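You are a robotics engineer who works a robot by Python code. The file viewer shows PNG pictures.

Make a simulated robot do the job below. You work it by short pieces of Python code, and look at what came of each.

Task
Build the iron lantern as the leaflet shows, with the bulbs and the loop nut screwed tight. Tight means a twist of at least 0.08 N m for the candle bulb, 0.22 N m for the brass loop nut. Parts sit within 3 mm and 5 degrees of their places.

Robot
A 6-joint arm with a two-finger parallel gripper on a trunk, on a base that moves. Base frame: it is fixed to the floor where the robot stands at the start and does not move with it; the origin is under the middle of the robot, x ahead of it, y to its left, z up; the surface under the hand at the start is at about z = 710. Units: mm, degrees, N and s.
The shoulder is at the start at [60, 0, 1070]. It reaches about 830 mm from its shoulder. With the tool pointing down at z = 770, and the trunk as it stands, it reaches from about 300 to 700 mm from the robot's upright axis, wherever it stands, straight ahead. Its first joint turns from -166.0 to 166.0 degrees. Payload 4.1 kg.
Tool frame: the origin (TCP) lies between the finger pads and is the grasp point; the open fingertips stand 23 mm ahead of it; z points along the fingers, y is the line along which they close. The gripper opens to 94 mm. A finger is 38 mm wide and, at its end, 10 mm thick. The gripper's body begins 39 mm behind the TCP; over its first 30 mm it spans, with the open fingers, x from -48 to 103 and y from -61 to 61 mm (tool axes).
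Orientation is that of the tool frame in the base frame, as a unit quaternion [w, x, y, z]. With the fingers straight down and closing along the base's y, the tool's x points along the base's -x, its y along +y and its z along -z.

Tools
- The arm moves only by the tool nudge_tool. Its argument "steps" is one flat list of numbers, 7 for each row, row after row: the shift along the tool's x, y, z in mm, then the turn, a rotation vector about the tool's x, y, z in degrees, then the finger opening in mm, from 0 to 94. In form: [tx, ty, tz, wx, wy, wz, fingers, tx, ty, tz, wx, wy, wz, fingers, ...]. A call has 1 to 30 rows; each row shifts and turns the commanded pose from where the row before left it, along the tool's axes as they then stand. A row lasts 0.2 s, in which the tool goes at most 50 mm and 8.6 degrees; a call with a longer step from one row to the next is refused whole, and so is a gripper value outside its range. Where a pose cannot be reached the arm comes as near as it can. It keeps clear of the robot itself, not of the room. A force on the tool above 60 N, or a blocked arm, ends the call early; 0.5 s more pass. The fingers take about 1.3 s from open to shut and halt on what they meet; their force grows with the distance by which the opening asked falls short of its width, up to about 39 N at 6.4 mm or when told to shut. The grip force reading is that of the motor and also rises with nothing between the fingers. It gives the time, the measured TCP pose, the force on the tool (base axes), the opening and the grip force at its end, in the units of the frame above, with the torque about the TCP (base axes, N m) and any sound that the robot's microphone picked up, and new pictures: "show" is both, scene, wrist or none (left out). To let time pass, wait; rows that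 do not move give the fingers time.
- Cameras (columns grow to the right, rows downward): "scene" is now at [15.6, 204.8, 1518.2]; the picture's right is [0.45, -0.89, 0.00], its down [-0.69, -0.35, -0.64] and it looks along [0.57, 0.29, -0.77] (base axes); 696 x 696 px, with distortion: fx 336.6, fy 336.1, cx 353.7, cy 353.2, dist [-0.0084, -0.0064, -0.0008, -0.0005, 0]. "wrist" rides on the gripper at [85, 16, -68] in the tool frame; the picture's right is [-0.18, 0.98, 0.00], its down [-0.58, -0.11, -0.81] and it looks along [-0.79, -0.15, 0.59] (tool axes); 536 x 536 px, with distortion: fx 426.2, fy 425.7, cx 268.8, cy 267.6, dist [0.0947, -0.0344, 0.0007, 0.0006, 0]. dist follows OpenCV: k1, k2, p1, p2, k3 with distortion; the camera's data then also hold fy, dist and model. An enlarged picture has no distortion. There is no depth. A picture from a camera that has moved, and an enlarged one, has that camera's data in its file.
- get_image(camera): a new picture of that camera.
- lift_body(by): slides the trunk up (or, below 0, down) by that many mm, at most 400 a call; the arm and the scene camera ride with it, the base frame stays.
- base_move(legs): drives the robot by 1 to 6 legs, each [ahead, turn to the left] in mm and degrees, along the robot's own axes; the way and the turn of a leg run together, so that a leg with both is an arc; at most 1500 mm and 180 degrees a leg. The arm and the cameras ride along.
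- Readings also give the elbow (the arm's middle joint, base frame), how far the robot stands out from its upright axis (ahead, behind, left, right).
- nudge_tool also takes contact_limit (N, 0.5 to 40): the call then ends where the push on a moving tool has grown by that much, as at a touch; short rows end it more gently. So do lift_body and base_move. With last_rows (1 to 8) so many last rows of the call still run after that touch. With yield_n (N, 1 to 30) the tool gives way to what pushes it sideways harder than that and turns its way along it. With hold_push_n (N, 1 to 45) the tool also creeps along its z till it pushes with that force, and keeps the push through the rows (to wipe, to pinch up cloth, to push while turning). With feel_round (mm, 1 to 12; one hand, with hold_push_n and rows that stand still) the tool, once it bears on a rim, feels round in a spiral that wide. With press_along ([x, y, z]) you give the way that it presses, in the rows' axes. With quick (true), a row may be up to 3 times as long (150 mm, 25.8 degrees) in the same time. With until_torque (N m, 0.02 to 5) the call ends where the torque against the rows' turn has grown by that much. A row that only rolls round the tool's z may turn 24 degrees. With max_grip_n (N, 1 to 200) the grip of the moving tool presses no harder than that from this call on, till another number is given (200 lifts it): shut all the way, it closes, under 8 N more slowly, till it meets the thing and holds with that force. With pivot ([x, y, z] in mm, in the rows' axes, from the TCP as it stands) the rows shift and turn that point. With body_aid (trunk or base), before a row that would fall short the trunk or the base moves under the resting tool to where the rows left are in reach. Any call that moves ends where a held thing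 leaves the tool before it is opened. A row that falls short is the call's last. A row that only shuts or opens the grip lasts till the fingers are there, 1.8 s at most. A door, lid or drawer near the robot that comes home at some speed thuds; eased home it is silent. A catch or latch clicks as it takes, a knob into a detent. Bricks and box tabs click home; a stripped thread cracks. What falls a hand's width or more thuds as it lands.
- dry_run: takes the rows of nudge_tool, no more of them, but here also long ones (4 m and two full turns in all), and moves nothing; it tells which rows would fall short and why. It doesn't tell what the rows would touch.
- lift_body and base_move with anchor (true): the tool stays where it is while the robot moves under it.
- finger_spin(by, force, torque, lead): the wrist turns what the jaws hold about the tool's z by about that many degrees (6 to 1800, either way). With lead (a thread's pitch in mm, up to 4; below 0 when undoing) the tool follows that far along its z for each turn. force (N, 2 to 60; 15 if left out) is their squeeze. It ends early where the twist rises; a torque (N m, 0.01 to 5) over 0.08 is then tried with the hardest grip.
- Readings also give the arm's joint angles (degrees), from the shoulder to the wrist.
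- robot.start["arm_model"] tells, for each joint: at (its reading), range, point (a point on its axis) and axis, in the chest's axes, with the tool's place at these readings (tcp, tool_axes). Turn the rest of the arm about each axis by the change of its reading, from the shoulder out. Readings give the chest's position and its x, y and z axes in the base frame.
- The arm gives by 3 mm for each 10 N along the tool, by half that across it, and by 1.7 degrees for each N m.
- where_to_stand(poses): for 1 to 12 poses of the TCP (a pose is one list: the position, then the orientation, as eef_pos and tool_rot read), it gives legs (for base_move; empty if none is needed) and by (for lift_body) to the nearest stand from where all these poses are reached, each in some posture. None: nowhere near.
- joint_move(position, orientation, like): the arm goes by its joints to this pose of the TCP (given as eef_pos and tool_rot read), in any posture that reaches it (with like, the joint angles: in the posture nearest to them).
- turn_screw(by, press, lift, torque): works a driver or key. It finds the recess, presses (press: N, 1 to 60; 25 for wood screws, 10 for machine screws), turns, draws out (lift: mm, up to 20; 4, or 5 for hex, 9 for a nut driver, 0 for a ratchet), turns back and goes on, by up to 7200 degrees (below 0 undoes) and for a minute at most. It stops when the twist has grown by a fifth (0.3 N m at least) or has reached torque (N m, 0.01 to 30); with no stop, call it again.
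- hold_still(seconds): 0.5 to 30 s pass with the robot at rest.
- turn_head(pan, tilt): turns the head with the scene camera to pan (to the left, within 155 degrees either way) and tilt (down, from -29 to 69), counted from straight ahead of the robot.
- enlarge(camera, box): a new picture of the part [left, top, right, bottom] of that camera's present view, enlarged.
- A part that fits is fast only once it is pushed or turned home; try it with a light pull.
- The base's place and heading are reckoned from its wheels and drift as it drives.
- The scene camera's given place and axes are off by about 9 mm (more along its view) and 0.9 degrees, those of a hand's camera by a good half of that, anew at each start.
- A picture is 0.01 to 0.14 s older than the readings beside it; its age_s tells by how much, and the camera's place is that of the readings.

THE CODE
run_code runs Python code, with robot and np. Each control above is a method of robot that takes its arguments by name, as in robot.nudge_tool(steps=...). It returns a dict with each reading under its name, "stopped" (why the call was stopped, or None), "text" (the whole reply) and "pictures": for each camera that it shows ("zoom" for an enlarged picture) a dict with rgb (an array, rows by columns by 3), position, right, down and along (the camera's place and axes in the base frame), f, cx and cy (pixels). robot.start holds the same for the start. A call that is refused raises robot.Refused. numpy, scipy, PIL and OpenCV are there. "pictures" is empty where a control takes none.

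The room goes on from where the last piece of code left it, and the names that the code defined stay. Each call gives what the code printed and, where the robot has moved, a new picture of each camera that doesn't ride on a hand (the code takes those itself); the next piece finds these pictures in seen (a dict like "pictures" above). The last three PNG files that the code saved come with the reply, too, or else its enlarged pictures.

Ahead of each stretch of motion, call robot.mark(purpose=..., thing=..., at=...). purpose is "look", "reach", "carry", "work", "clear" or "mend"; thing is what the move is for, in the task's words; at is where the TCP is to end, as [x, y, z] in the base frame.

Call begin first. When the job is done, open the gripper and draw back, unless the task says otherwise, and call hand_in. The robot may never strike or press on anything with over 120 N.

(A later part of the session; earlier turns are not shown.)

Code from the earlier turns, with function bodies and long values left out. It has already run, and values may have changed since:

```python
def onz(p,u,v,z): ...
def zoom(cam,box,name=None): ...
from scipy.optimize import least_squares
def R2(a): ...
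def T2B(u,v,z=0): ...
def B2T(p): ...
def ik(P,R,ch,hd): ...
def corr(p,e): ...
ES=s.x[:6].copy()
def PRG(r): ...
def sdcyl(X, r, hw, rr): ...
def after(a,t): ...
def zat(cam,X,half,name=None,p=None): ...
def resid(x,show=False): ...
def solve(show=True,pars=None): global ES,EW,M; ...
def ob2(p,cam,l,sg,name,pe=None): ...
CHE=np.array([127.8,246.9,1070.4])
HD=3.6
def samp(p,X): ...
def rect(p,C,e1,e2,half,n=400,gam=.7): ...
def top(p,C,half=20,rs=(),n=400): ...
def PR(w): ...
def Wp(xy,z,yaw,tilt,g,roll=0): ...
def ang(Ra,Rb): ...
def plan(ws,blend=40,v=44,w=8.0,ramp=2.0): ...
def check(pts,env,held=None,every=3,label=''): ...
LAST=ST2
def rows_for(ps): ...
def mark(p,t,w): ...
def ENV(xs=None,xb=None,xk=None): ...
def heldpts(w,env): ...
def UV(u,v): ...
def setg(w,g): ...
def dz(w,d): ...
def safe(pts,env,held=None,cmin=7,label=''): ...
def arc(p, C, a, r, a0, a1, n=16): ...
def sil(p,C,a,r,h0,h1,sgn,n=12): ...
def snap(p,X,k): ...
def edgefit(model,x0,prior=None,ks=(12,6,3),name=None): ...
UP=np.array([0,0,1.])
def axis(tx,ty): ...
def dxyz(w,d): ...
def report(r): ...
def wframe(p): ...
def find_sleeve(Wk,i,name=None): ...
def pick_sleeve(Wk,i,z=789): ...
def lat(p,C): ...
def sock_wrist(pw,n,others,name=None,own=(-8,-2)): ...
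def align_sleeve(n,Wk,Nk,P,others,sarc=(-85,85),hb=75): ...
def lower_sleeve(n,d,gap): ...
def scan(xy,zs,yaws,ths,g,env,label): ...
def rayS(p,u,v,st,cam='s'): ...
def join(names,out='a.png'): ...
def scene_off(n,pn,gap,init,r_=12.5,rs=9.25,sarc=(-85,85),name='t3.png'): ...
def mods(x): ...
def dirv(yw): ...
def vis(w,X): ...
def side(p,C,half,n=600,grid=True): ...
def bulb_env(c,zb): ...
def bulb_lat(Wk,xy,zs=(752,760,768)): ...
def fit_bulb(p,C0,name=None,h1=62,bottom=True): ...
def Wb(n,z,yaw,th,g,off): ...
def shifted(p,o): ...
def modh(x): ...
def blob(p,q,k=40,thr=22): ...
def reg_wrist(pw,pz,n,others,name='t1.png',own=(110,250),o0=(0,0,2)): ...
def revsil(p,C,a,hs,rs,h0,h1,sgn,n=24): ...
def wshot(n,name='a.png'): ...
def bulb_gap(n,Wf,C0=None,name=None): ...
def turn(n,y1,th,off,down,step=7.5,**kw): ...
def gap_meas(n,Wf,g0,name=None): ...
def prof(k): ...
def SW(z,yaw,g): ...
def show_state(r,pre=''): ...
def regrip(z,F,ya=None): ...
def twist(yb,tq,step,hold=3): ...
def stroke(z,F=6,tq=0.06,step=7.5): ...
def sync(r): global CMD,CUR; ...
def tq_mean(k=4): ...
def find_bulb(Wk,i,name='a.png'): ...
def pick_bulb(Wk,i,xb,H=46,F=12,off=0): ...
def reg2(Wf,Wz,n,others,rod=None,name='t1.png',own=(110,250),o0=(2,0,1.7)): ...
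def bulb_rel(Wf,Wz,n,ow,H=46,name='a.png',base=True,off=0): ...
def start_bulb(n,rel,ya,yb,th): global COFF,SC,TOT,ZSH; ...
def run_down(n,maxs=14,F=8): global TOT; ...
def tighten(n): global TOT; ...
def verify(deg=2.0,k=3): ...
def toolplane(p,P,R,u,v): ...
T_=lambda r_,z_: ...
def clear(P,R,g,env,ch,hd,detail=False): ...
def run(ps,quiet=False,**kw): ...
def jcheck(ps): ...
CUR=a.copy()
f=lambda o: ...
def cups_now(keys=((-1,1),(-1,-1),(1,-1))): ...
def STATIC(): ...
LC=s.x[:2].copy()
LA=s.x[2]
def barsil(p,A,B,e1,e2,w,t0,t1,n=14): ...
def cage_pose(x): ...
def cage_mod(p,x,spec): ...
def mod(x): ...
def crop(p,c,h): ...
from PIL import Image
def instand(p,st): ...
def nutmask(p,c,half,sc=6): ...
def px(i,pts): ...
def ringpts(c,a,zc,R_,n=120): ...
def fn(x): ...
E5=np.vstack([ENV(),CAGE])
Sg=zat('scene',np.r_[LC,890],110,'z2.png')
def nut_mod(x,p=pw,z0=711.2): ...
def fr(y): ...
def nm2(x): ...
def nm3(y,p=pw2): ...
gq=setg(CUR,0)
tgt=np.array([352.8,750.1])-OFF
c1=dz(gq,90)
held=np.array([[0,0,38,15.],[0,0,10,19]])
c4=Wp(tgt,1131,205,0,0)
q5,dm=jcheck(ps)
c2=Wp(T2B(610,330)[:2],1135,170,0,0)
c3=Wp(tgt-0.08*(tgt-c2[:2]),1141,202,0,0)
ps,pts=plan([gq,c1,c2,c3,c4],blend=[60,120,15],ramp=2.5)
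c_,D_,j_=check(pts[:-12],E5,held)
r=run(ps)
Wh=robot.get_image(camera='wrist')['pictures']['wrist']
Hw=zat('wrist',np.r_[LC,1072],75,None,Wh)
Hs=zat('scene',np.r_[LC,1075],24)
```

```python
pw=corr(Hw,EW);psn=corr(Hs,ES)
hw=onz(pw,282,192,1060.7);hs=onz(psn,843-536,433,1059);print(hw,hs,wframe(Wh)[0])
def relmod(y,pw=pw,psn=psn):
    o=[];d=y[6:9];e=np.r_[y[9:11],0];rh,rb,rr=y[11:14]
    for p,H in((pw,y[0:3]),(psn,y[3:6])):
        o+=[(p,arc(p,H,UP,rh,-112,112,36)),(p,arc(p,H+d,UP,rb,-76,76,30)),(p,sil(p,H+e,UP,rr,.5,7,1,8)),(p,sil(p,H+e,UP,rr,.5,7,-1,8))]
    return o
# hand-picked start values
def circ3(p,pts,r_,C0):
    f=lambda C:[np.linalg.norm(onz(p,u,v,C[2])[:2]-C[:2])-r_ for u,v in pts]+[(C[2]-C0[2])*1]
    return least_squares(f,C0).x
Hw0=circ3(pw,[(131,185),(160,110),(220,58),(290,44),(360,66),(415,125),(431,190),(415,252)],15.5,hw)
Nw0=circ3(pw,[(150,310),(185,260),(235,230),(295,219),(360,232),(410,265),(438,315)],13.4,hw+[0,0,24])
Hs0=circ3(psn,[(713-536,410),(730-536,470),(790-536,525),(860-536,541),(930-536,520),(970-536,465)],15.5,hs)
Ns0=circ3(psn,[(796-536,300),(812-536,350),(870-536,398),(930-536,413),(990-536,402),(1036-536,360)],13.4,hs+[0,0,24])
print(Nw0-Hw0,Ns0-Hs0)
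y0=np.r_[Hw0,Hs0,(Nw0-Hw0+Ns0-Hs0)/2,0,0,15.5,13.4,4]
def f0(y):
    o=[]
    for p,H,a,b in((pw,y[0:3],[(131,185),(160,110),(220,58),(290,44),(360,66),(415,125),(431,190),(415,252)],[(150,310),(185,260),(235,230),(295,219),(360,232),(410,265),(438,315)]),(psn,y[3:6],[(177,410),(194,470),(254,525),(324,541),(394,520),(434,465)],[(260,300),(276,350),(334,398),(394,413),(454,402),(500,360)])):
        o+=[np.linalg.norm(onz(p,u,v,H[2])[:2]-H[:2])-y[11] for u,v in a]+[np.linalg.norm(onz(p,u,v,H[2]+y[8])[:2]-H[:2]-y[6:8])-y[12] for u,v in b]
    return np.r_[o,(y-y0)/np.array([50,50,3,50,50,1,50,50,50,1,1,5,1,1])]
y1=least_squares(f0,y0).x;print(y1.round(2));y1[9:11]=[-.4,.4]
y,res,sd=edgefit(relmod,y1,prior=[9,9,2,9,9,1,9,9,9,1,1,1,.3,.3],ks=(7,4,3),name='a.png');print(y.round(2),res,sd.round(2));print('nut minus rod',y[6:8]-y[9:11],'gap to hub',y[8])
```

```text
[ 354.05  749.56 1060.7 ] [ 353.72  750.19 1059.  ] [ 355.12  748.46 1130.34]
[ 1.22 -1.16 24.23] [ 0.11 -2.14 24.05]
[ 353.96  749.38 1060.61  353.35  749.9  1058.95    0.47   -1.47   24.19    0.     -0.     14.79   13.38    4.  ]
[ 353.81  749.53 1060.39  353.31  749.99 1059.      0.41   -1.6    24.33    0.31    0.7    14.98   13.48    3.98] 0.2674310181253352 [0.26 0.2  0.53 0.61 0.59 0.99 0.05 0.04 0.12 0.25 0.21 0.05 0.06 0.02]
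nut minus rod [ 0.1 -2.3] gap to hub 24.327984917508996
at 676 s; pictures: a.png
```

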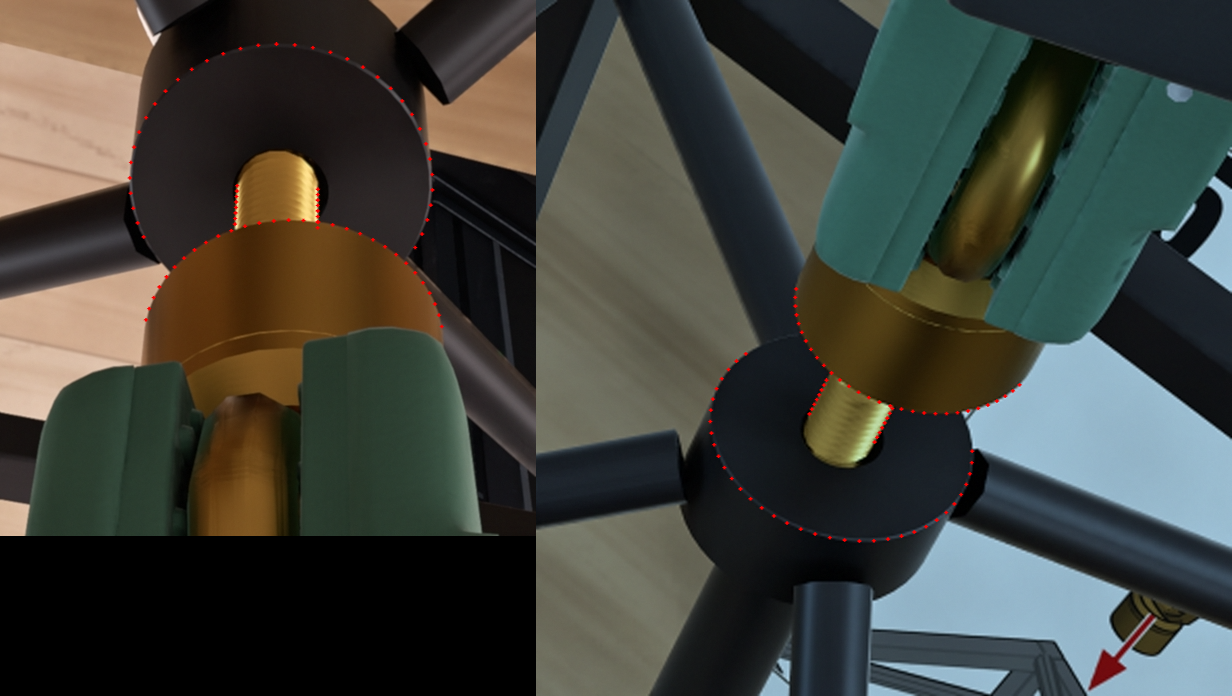

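```python
YH=y.copy();RE=np.array([-0.2,0.22])
a=CUR.copy();a[:2]+=[-0.6,1.85];a[2]-=6
b=a.copy();b[2]-=4
ps,_=plan([CUR,a,b],blend=3,v=4,ramp=1.2)
r=run(ps,contact_limit=3)
def nutoff(d0,name='a.png',cams='ws',a=76):
    global Wh,Hw,Hs
    Wh=robot.get_image(camera='wrist')['pictures']['wrist']
    Hw=zat('wrist',np.r_[LC,1068],75,None,Wh);Hs=zat('scene',np.r_[LC,1070],24)
    pw=corr(Hw,EW);psn=corr(Hs,ES)
    def m(y):
        o=[]
        for c,p,H in(('w',pw,y[0:3]),('s',psn,y[3:6])):
            if c in cams:o+=[(p,arc(p,H,UP,14.98,-95,95,36)),(p,arc(p,H+y[6:9],UP,13.48,-a,a,30))]
        return o
    y,res,sd=edgefit(m,np.r_[YH[:6],d0],prior=[5,5,.7,5,5,.7,9,9,9],ks=(16,9,5,3),name=name)
    print(y.round(2),round(res,2),sd[6:].round(2),'nut-rod',(y[6:8]-RE).round(2),'gap',y[8].round(2));return y
y=nutoff([-.2,.2,14.3])
```

```text
t=677.1 P=[ 353.5  750.9 1119.4] yaw=205.0 err=[ 1.1  -0.55 -1.6 ] rot=[-0.06 -0.15  0.03] F=[0.2, 0.2, -1.0] T=[0.0, 0.02, 0.0] g=7.6/22.9 chest=1070.2  
[ 353.95  749.25 1061.35  353.37  750.23 1059.29    0.33    0.63   13.8 ] 0.25 [0.05 0.04 0.07] nut-rod [0.53 0.41] gap 13.8
at 677 s; pictures: scene, a.png
```

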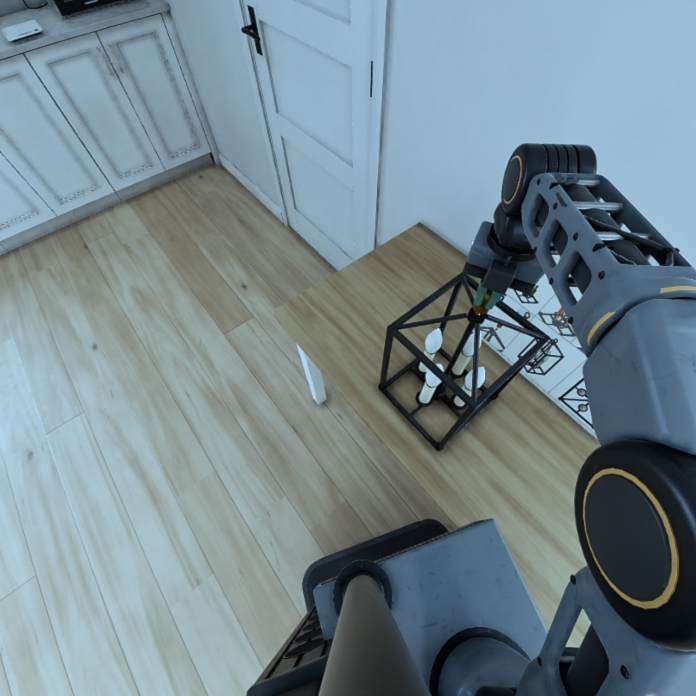

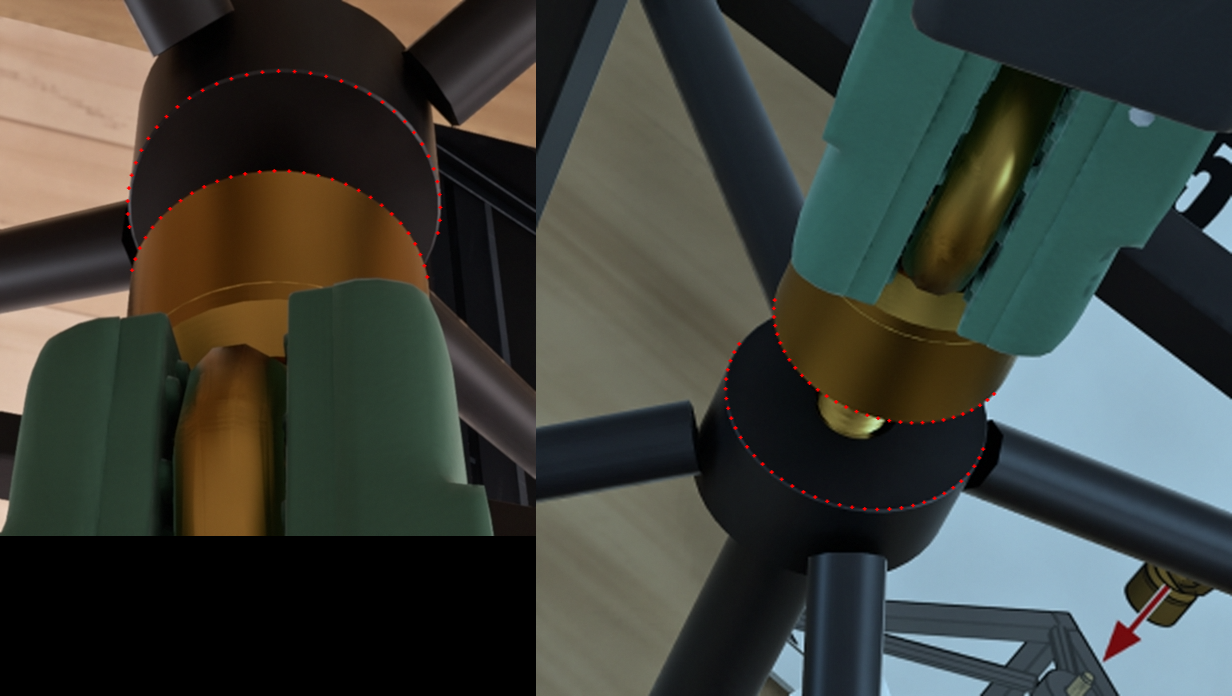

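```python
a=CUR.copy();a[:2]+=[-0.4,-0.35]
ps=[dz(a,-0.9*i) for i in range(1,16)]
r=run(ps,contact_limit=3.5);print(CUR);print(r['text'][-300:])
y=nutoff([-.2,.2,13.8-(1119.8-PRG(r)[0][2])])
```

```text
t=680.0 P=[ 352.9  750.9 1112.6] yaw=205.0 err=[ 0.9  -0.2  -0.01] rot=[ 0.05 -0.1   0.03] F=[0.9, -0.4, 1.6] T=[-0.02, 0.09, -0.02] g=7.6/22.3 chest=1070.2  stopped in row 12: the force on the tool changed by as much as was asked; the commanded pose now lies on the row's line, as far along as the tool got
[ 352.    751.1  1112.61  205.      0.      0.      0.  ]

chest position: [128.1, 247.6, 1070.2]
chest axes: [[0.998, 0.0624, 0.0], [-0.0624, 0.998, -0.0001], [0.0, 0.0001, 1.0]]
head pan, tilt: [71.9, 60.0]
stopped in row 12: the force on the tool changed by as much as was asked; the commanded pose now lies on the row's line, as far along as the tool got
[ 354.96  749.09 1060.21  353.49  750.27 1059.15   -0.05    0.37    4.71] 0.25 [0.03 0.03 0.05] nut-rod [0.15 0.15] gap 4.71
at 680 s; pictures: scene, a.png
```

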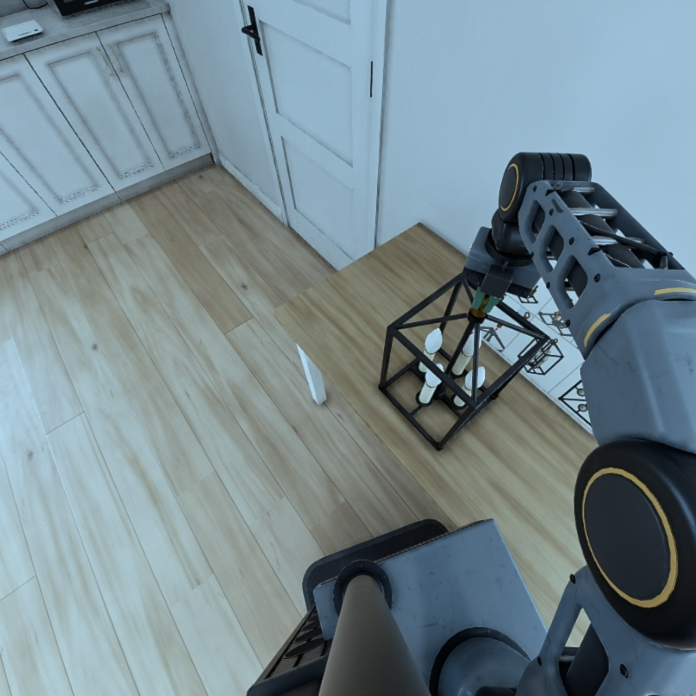

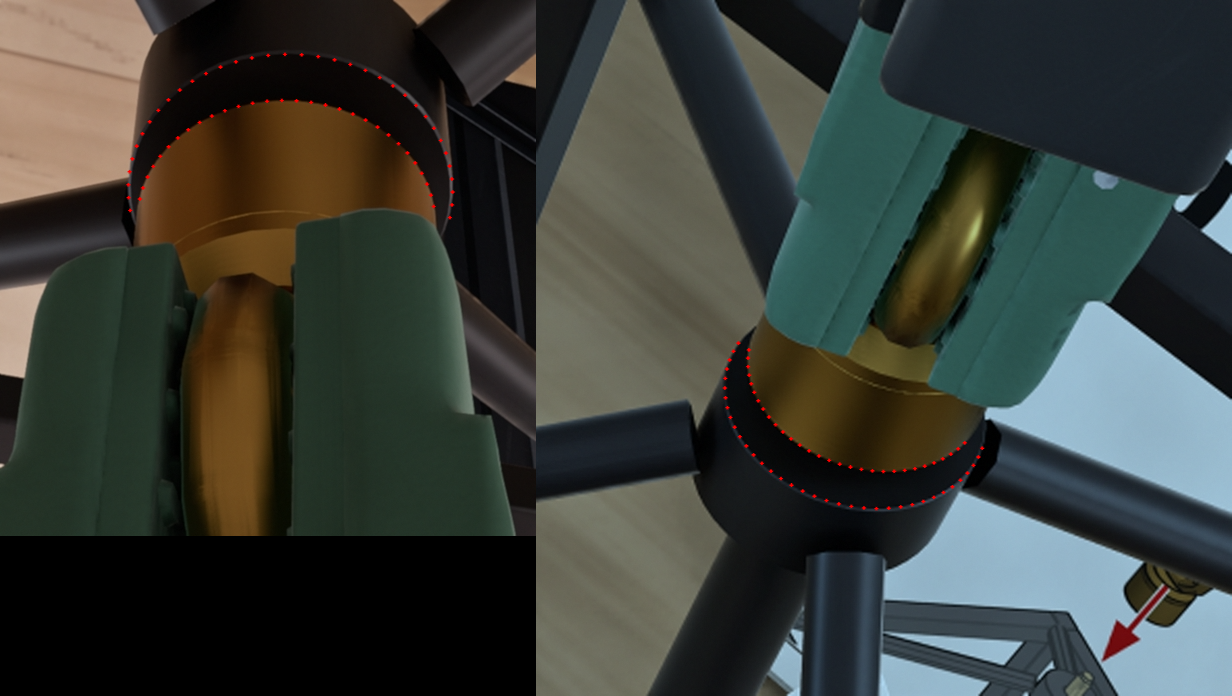

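```python
def rollrows(w0,deg,dzt,g=None,step=22.5):
    n=3
    while True:
        k=np.arange(n)+.5;sp=np.minimum(1,np.minimum(k+.3,n-k+.3)/1.7);sp/=sp.sum()
        if sp.max()*abs(deg)<=step: break
        n+=1
    o=[]
    for s in np.cumsum(sp):
        w=w0.copy();w[3]+=deg*s;w[2]+=dzt*s
        if g is not None: w[6]=g
        o.append(w)
    return o
PITCH=1.25
ps=rollrows(dz(CUR,-0.7),-315,-PITCH*315/360)
mark('work','brass loop nut',ps[-1])
r=run(ps,until_torque=0.16);TURN=205-CUR[3]
print(r['joint angles'])
y=nutoff([-.2,.2,3.6])
```

```text
t=683.6 P=[ 352.5  751.1 1109.8] yaw=-110.0 err=[ 0.5   0.   -1.01] rot=[0.16 0.01 0.21] F=[1.2, -0.3, 2.9] T=[0.04, 0.02, 0.03] g=7.6/22.6 chest=1070.2  
[-68.2, 30.4, 0.0, 71.5, 0.0, 78.0, 157.5]
[ 354.9   750.29 1062.74  353.47  750.12 1059.23    0.38    0.82    2.88] 0.26 [0.06 0.06 0.1 ] nut-rod [0.58 0.6 ] gap 2.88
at 684 s; pictures: scene, a.png
```

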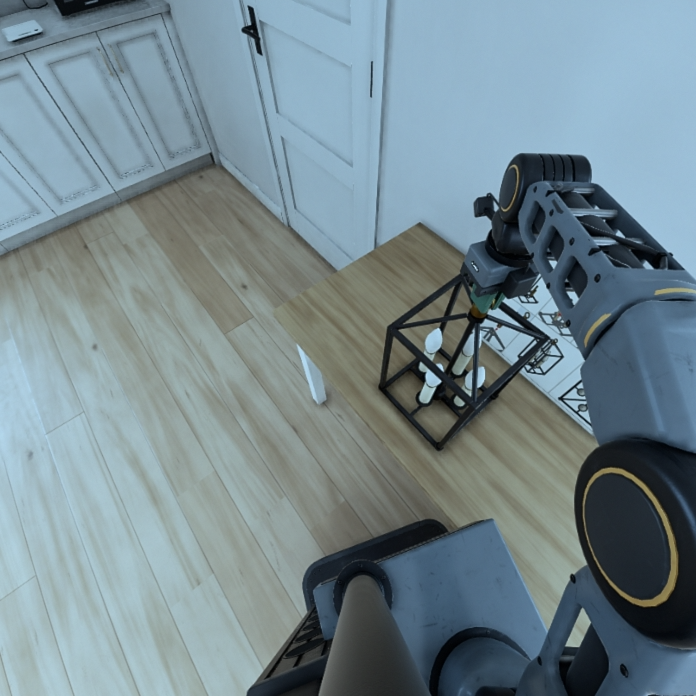

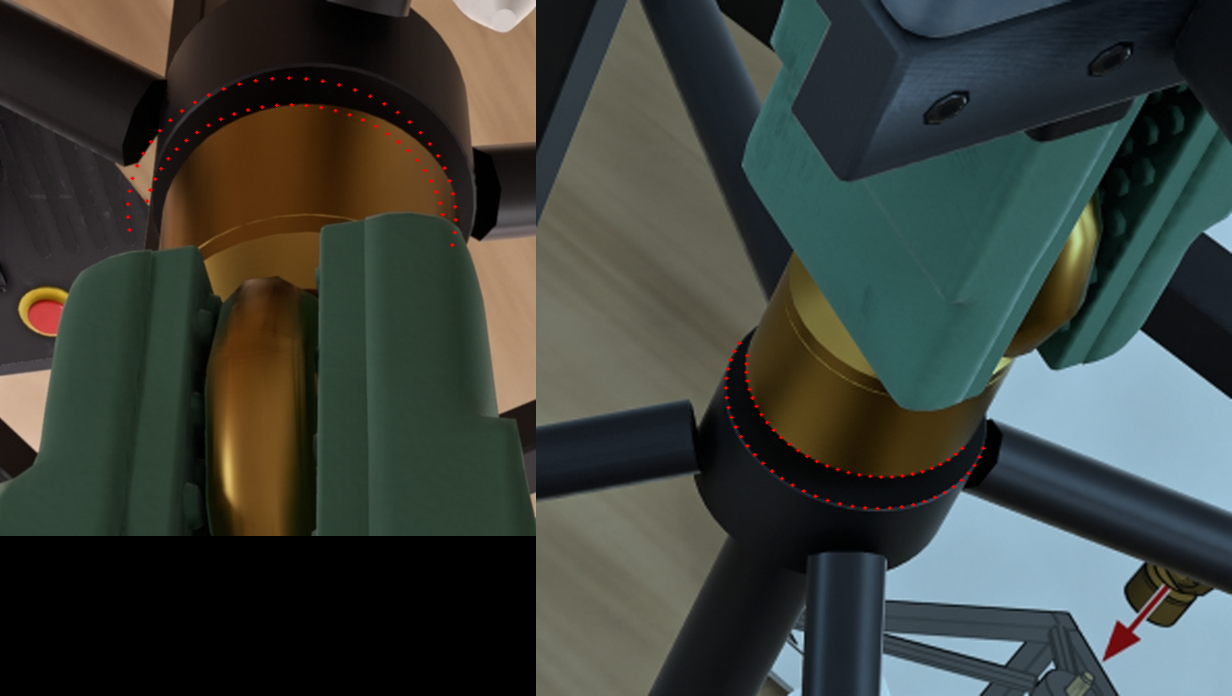

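```python
def gap(g0,name='a.png',p=None):
    p=p or zat('scene',np.r_[LC,1070],24);q=corr(p,ES)
    m=lambda y:[(q,arc(q,np.r_[y[:2],1059.15],UP,14.98,-85,85,36)),(q,arc(q,np.r_[y[:2]+[-.05,.37],1059.15+y[2]],UP,13.48,-65,65,30))]
    y,res,sd=edgefit(m,[353.49,750.27,g0],ks=(4,3,2),name=name);print('gap',y.round(2),round(res,2));return y[2]
G=gap(3.6)
def regrip(grip=11,up=0.0):
    o=setg(dz(CUR,0),48)
    sw=rollrows(o,180,up,step=23.5);sw[-1][6]=30
    r=run([o]+sw+[setg(sw[-1],0)],max_grip_n=grip)
    assert not r['stopped'] and 6<PRG(r)[2]<10
    return r
def stroke(deg=180,step=22.5,tq=0.12):
    global TURN
    y0=CUR[3];ps=rollrows(CUR,-deg,-PITCH*deg/360-0.2,step=step)
    r=run(ps,until_torque=tq);TURN+=y0-CUR[3];print('turned',round(TURN));return r
for i in range(2):
    mark('work','brass loop nut',dz(CUR,-.6))
    regrip(up=0.8 if i==0 else 0);r=stroke()
    G=gap(G-.62)
    if r['stopped']: break
```

```text
gap [353.51 750.19   3.63] 0.25
t=689.7 P=[ 353.5  749.6 1109.6] yaw=70.0 err=[ 1.5  -1.5  -2.01] rot=[-0.16 -0.01  0.3 ] F=[0.3, -0.9, -0.3] T=[0.0, -0.05, -0.01] g=7.5/31.7 chest=1070.2  
t=692.1 P=[ 352.1  750.3 1109.2] yaw=-110.0 err=[ 0.1  -0.8  -1.59] rot=[0.16 0.01 0.13] F=[-0.3, 2.2, 0.2] T=[0.05, -0.01, 0.01] g=7.5/31.6 chest=1070.2  
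turned 495
gap [353.55 750.28   3.  ] 0.26
t=698.0 P=[ 352.9  751.5 1109.6] yaw=70.0 err=[ 0.9   0.4  -1.19] rot=[-0.01  0.16  0.46] F=[2.6, 0.2, 0.7] T=[0.02, -0.1, -0.02] g=7.6/17.0 chest=1070.2  
t=700.4 P=[ 352.4  751.6 1109.8] yaw=-110.0 err=[ 0.4   0.5  -0.16] rot=[-0.16 -0.01  0.13] F=[0.5, 0.7, 2.7] T=[-0.01, -0.01, 0.03] g=7.6/17.7 chest=1070.2  
turned 675
gap [353.47 750.19   2.36] 0.24
at 700 s; pictures: scene, a.png
```

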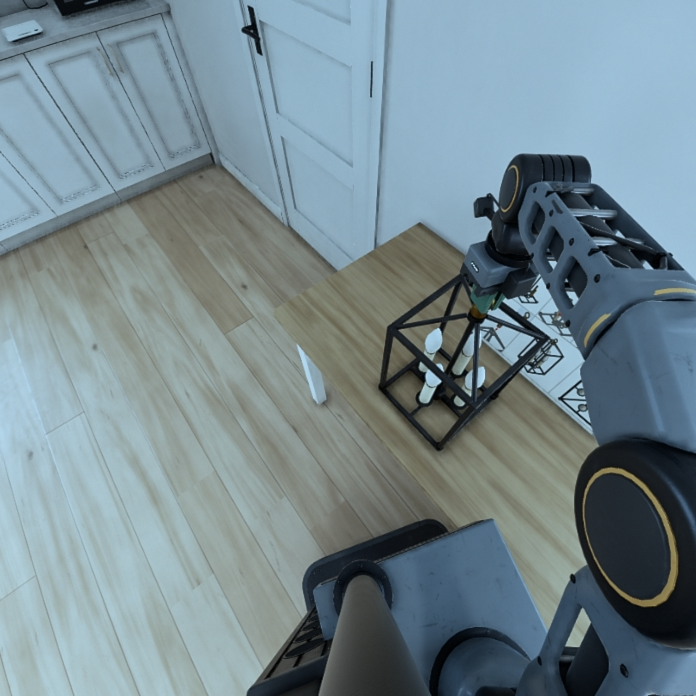

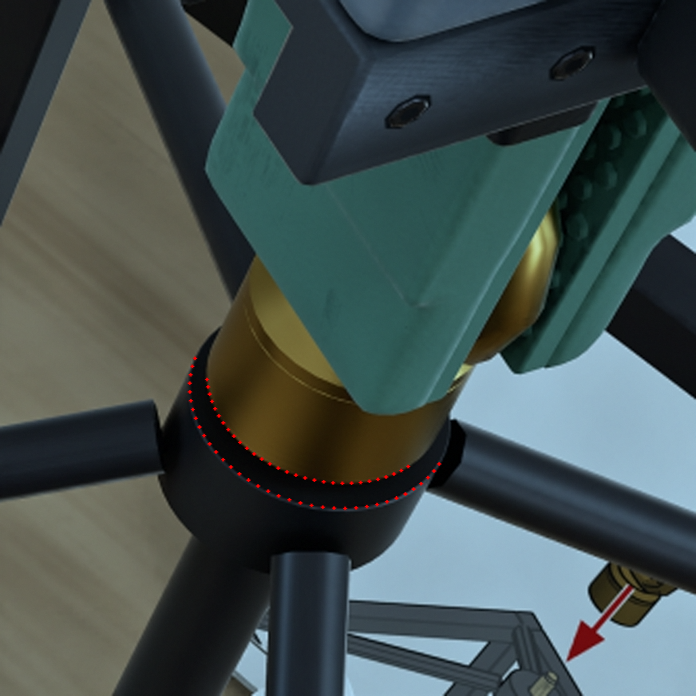

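```python
for i in range(4):
    mark('work','brass loop nut',dz(CUR,-.6))
    regrip(grip=13);r=stroke(step=22.5 if G>1.5 else 12)
    G=gap(max(G-.62,0))
    if r['stopped']: print(r['text']);break
```

```text
t=706.3 P=[ 354.3  751.3 1108.7] yaw=70.0 err=[ 2.3   0.2  -1.26] rot=[0.24 0.09 0.13] F=[-0.1, 3.7, 0.9] T=[0.0, -0.04, -0.01] g=7.5/32.8 chest=1070.2  
t=708.7 P=[ 353.4  751.3 1107.4] yaw=-110.0 err=[ 1.4   0.2  -1.74] rot=[-0.16 -0.01  0.46] F=[0.2, 0.3, -0.6] T=[0.05, -0.01, 0.03] g=7.5/32.6 chest=1070.2  
turned 855
gap [353.55 750.36   1.75] 0.23
t=714.9 P=[ 353.9  750.2 1108.9] yaw=70.0 err=[ 1.9  -0.9  -0.24] rot=[-0.25  0.07  0.46] F=[1.0, 0.0, 2.8] T=[-0.01, 0.04, -0.03] g=7.5/32.3 chest=1070.2  
t=717.4 P=[ 353.   751.7 1107. ] yaw=-110.0 err=[ 1.    0.6  -1.31] rot=[0.16 0.01 0.13] F=[0.9, 2.7, 2.8] T=[-0.08, -0.01, 0.03] g=7.5/32.3 chest=1070.2  
turned 1035
gap [353.51 750.24   1.12] 0.25
t=723.3 P=[ 353.2  750.  1106.2] yaw=70.0 err=[ 1.2  -1.1  -2.11] rot=[0.08 0.08 0.3 ] F=[0.4, -0.7, 1.3] T=[-0.05, -0.02, -0.01] g=7.5/32.5 chest=1070.2  
t=727.2 P=[ 353.6  752.7 1105.2] yaw=-110.0 err=[ 1.6   1.6  -2.29] rot=[-0.08  0.08  0.46] F=[1.0, 2.6, 2.6] T=[-0.02, 0.01, 0.03] g=7.5/32.0 chest=1070.2  
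turned 1215
gap [353.54 750.21   0.51] 0.25
t=733.3 P=[ 353.6  751.  1104.8] yaw=70.0 err=[ 1.6  -0.1  -2.69] rot=[-0.16 -0.01  0.78] F=[2.0, -1.7, 1.0] T=[-0.03, 0.01, -0.02] g=7.5/31.6 chest=1070.2  
t=737.2 P=[ 353.4  752.5 1104.7] yaw=-110.0 err=[ 1.4   1.4  -1.96] rot=[0.   0.   0.46] F=[0.1, 3.6, 3.2] T=[-0.02, 0.02, 0.05] g=7.5/32.1 chest=1070.2  
turned 1395
gap [353.54 750.34  -0.11] 0.25
at 737 s; pictures: scene, a.png
```

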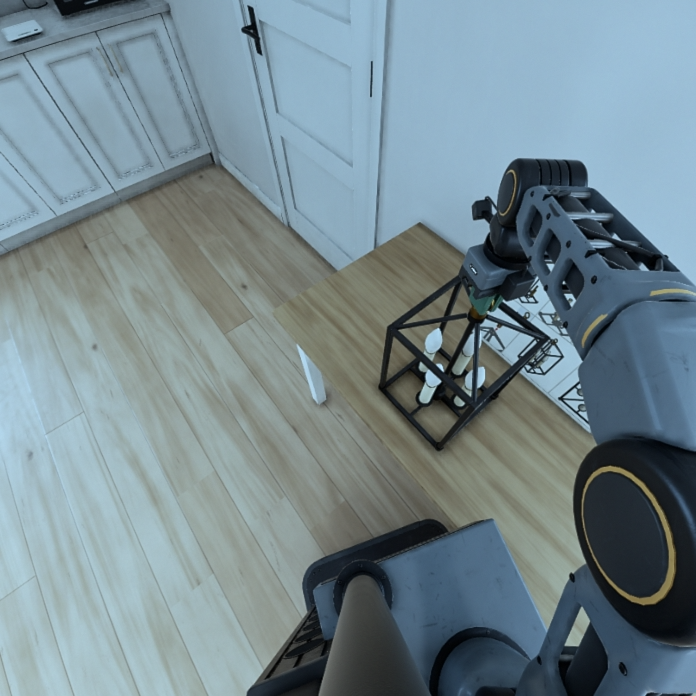

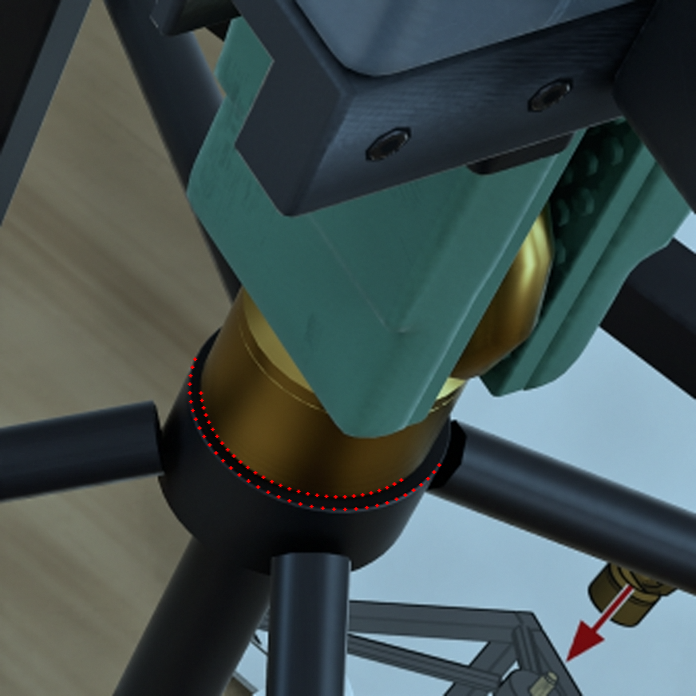

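```python
Sg0=zat('scene',np.r_[LC,890],110)
mark('work','brass loop nut',CUR)
r=regrip(grip=30,up=0.4);T0=r['ft_torque'][2]
r=stroke(deg=175,step=5,tq=0.24);print(r['text'])
G=gap(-.2)
```

```text
t=741.5 P=[ 353.8  751.5 1102.6] yaw=70.0 err=[ 1.8   0.4  -4.46] rot=[-0.08  0.08  0.46] F=[1.4, 2.6, 0.2] T=[0.01, -0.08, 0.01] g=7.5/33.1 chest=1070.1  
t=744.6 P=[ 353.9  751.5 1102.5] yaw=15.9 err=[ 1.9   0.4  -4.31] rot=[0.11 0.04 0.02] F=[0.6, 2.6, -0.1] T=[-0.02, -0.03, -0.04] g=7.5/33.0 chest=1070.2  stopped in row 13: the torque grew by the amount asked; the commanded pose is now the measured one
turned 1449
t: 744.6
eef_pos: [353.9, 751.5, 1102.5]
tool_rot: [0.0, -0.341, 0.94, 0.001]
wrist_force: [0.6, 2.6, -0.1]
ft_torque: [-0.02, -0.03, -0.04]
grip_width: 7.5
gripper_force: 33.0
joint angles: [-68.2, 30.5, 0.0, 72.5, 0.0, 77.0, 31.9]
elbow: [245.5, 431.3, 1318.3]
joints allow a turn about the tool's z of: [140.0, -200.0]
trunk travel left (down, up): [-500.0, 90.0]
robot x, y, heading: [128.6, 243.8, 3.8]
stands out: [306.0, 261.0, 544.0, 268.0]
chest position: [128.1, 248.0, 1070.2]
chest axes: [[0.998, 0.0625, -0.0001], [-0.0625, 0.998, -0.0005], [0.0001, 0.0005, 1.0]]
head pan, tilt: [71.9, 60.0]
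stopped in row 13: the torque grew by the amount asked; the commanded pose is now the measured one
gap [353.53 750.28  -0.26] 0.23
at 745 s; pictures: scene, a.png
```

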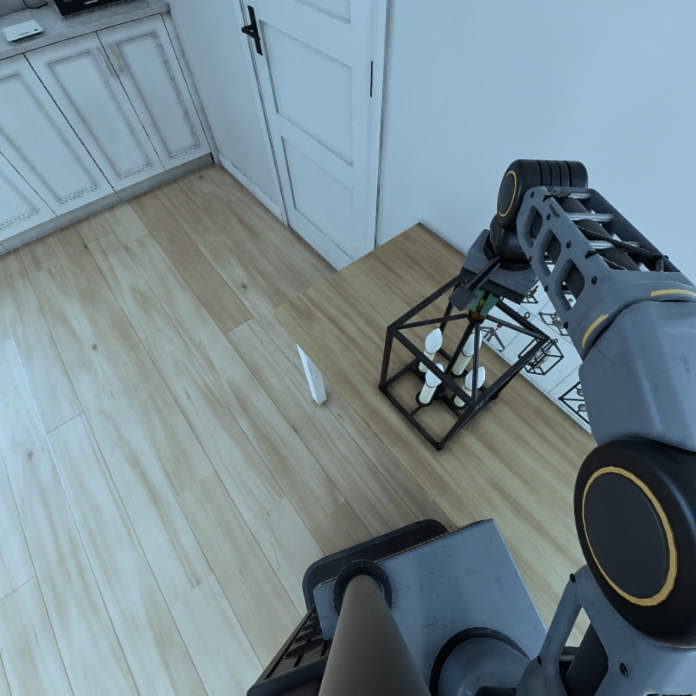

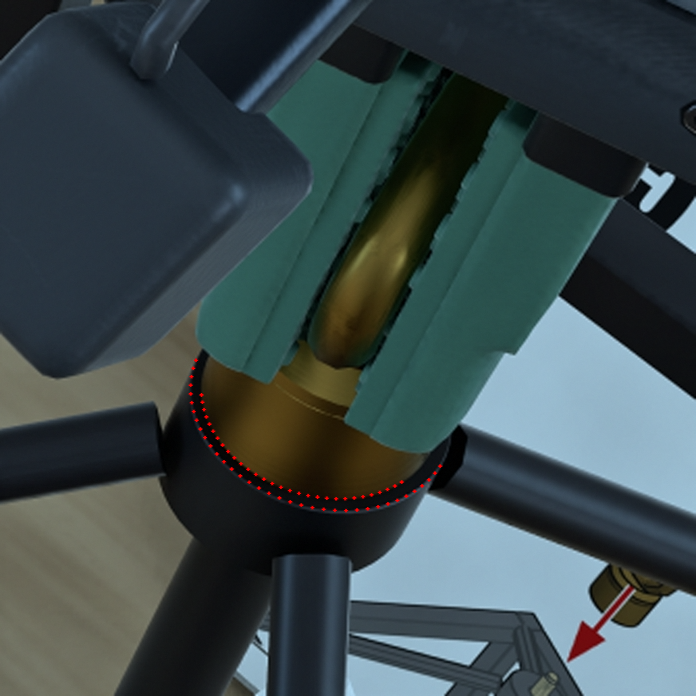

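```python
mark('work','brass loop nut',CUR)
T=verify(2.0,3)
for i in range(3):
    if T>0.275: break
    T=verify(1.5,3)
print(LAST['text'][:260])
```

```text
t=745.4 P=[ 353.9  751.4 1102.4] yaw=13.9 err=[ 0.  -0.1 -0.1] rot=[0.11 0.04 0.55] F=[0.9, 3.3, 0.2] T=[0.02, 0.02, 0.24] g=7.5/32.5 chest=1070.2  
twist [0.24, 0.2, 0.22] 0.22
t=747.1 P=[ 353.9  751.4 1102.4] yaw=12.4 err=[ 0.  -0.1 -0.1] rot=[ 0.14 -0.07  0.6 ] F=[1.6, 3.0, 0.2] T=[0.02, -0.02, 0.22] g=7.5/33.1 chest=1070.2  
twist [0.22, 0.29, 0.25] 0.25333333333333335
t=748.8 P=[ 353.9  751.4 1102.4] yaw=10.9 err=[ 0.  -0.1 -0.1] rot=[ 0.03 -0.11  0.29] F=[0.7, 2.8, 0.8] T=[0.04, -0.03, 0.29] g=7.5/32.5 chest=1070.2  
twist [0.29, 0.26, 0.23] 0.26
t=750.5 P=[ 353.9  751.4 1102.4] yaw=9.4 err=[ 0.  -0.1 -0.1] rot=[ 0.14 -0.08  0.45] F=[1.6, 3.8, -0.1] T=[-0.03, 0.02, 0.32] g=7.5/32.6 chest=1070.2  
twist [0.32, 0.33, 0.26] 0.30333333333333334
t: 750.5
eef_pos: [353.9, 751.4, 1102.4]
tool_rot: [0.001, -0.291, 0.957, 0.001]
wrist_force: [1.6, 3.8, -0.1]
ft_torque: [-0.03, 0.02, 0.32]
grip_width: 7.5
gripper_force: 32.6
joint angles: [-68.2, 30.5, 0.0, 72.5, 0.0, 76.9, 38.1]
elbow: [245.5, 431.3, 1318
at 752 s; pictures: scene
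```

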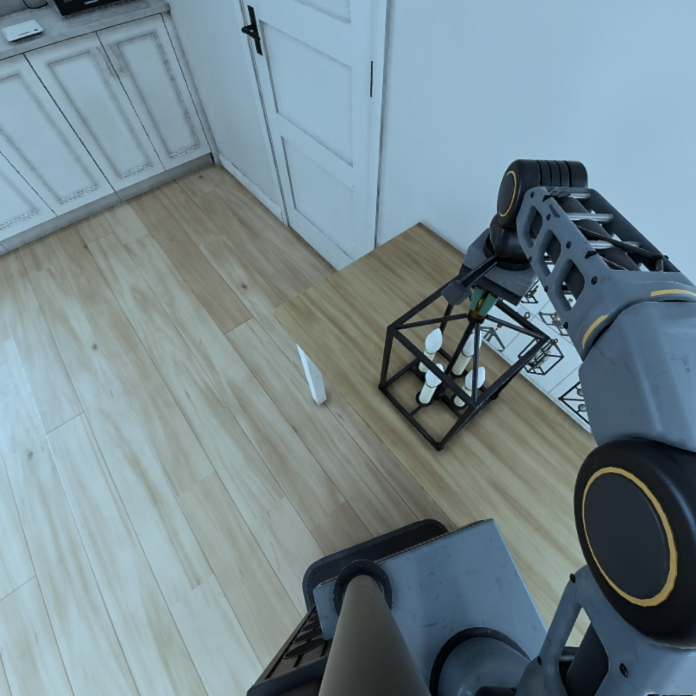

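```python
o=setg(CUR,40)
e1=setg(dz(o,75),60)
e2=Wp(T2B(600,250)[:2],1160,5,0,80)
ps,pts=plan([o,e1,e2],blend=25)
NUTE=np.array([[*LC,1070,15],[*LC,1095,20.]])
c_,D_,j_=check(pts[pts[:,2]>1155],np.vstack([E5,NUTE]));jcheck(ps)
dr=robot.dry_run(steps=[float(x) for x in rows_for(np.vstack([o,ps])).ravel()])['text'];print(dr)
assert c_>10 and 'every row' in dr
mark('clear','brass loop nut',e2)
r=run(np.vstack([o,ps]))
Sg1=zat('scene',np.r_[LC,890],110)
Z=[zat('scene',np.r_[LC,1080],30)]
Z+=[zat('scene',np.r_[LC+R2(LA)@np.array(s)*100,725],14) for s in((1,-1),(-1,-1),(-1,1))]
Z+=[zat('scene',np.r_[LC,850],50),zat('scene',np.r_[LC+R2(LA)@np.array((1,1))*100,725],14)]
Image.fromarray(np.hstack([Sg['rgb'],Sg1['rgb']])).save('a.png')
Image.fromarray(np.vstack([np.hstack([z['rgb'] for z in Z[:3]]),np.hstack([z['rgb'] for z in Z[3:]])])).save('b.png')
```

```text
clear (27.6, 'finger', array([ 629.,  542., 1156.])) held - reach 592 jointmargin 27 q6 38 12 maxjump 1
min q5 75.8 max step per row [ 6.  7. 10.  0.  6.  5.]
every row is in reach
t=754.8 P=[ 444.3  471.2 1162.9] yaw=5.0 err=[-2.14 -1.23  2.9 ] rot=[ 0.03 -0.11 -0.04] F=[-0.4, -0.2, 0.4] T=[0.0, -0.01, -0.04] g=79.0/0.0 chest=1070.2
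at 755 s; pictures: scene, a.png
```

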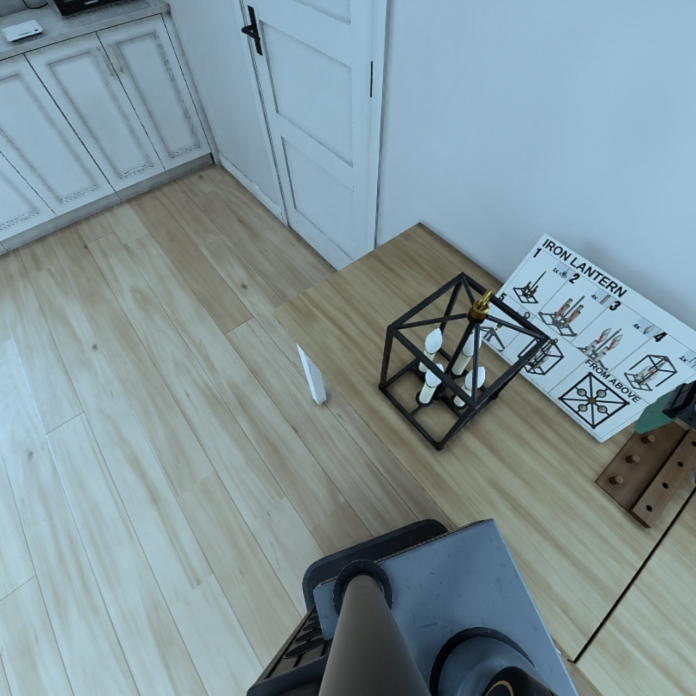

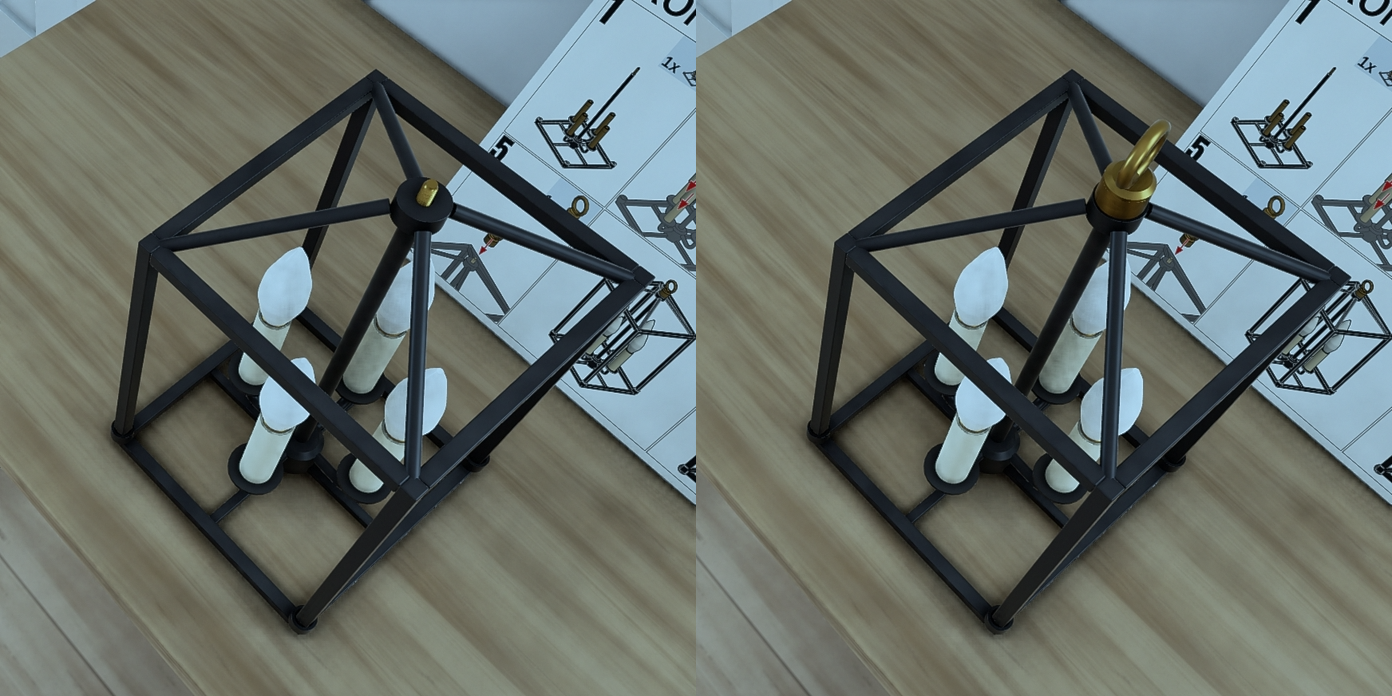

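View /workdir/runs/start0/b.png

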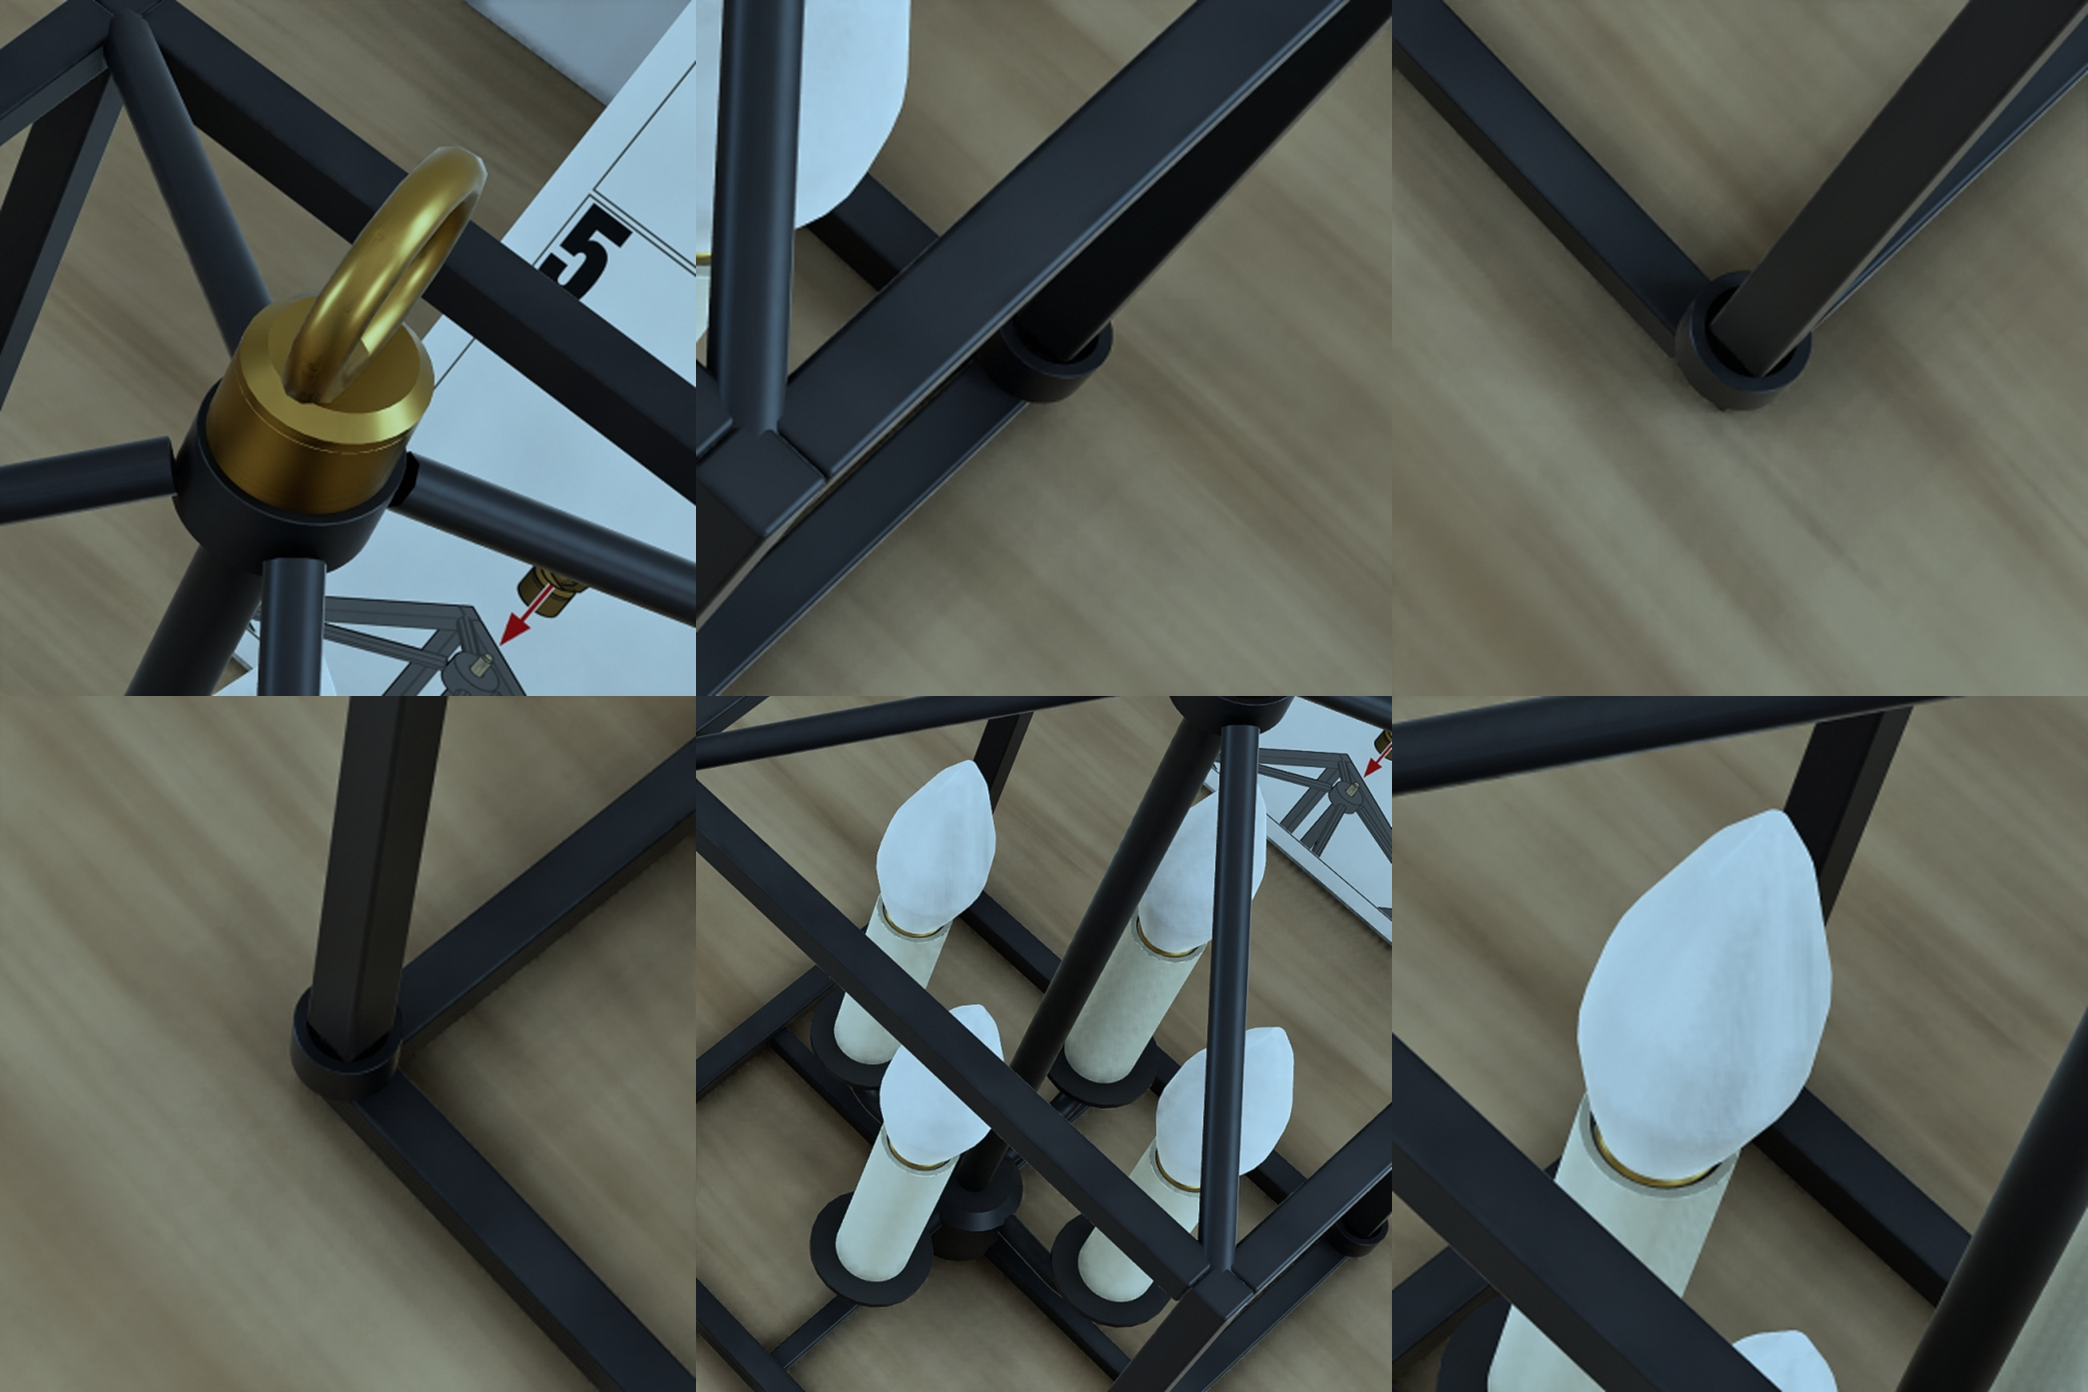

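```python
Lf=zoom('scene',[470,225,696,451],'c.png')
```

```text
at 755 s; pictures: c.png
```

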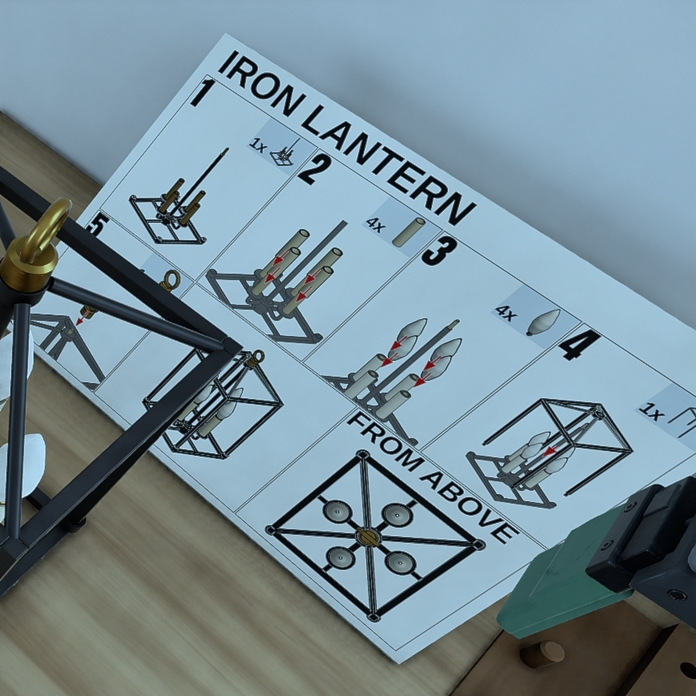

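Request:
hand_in()

```text
Handed in.
```

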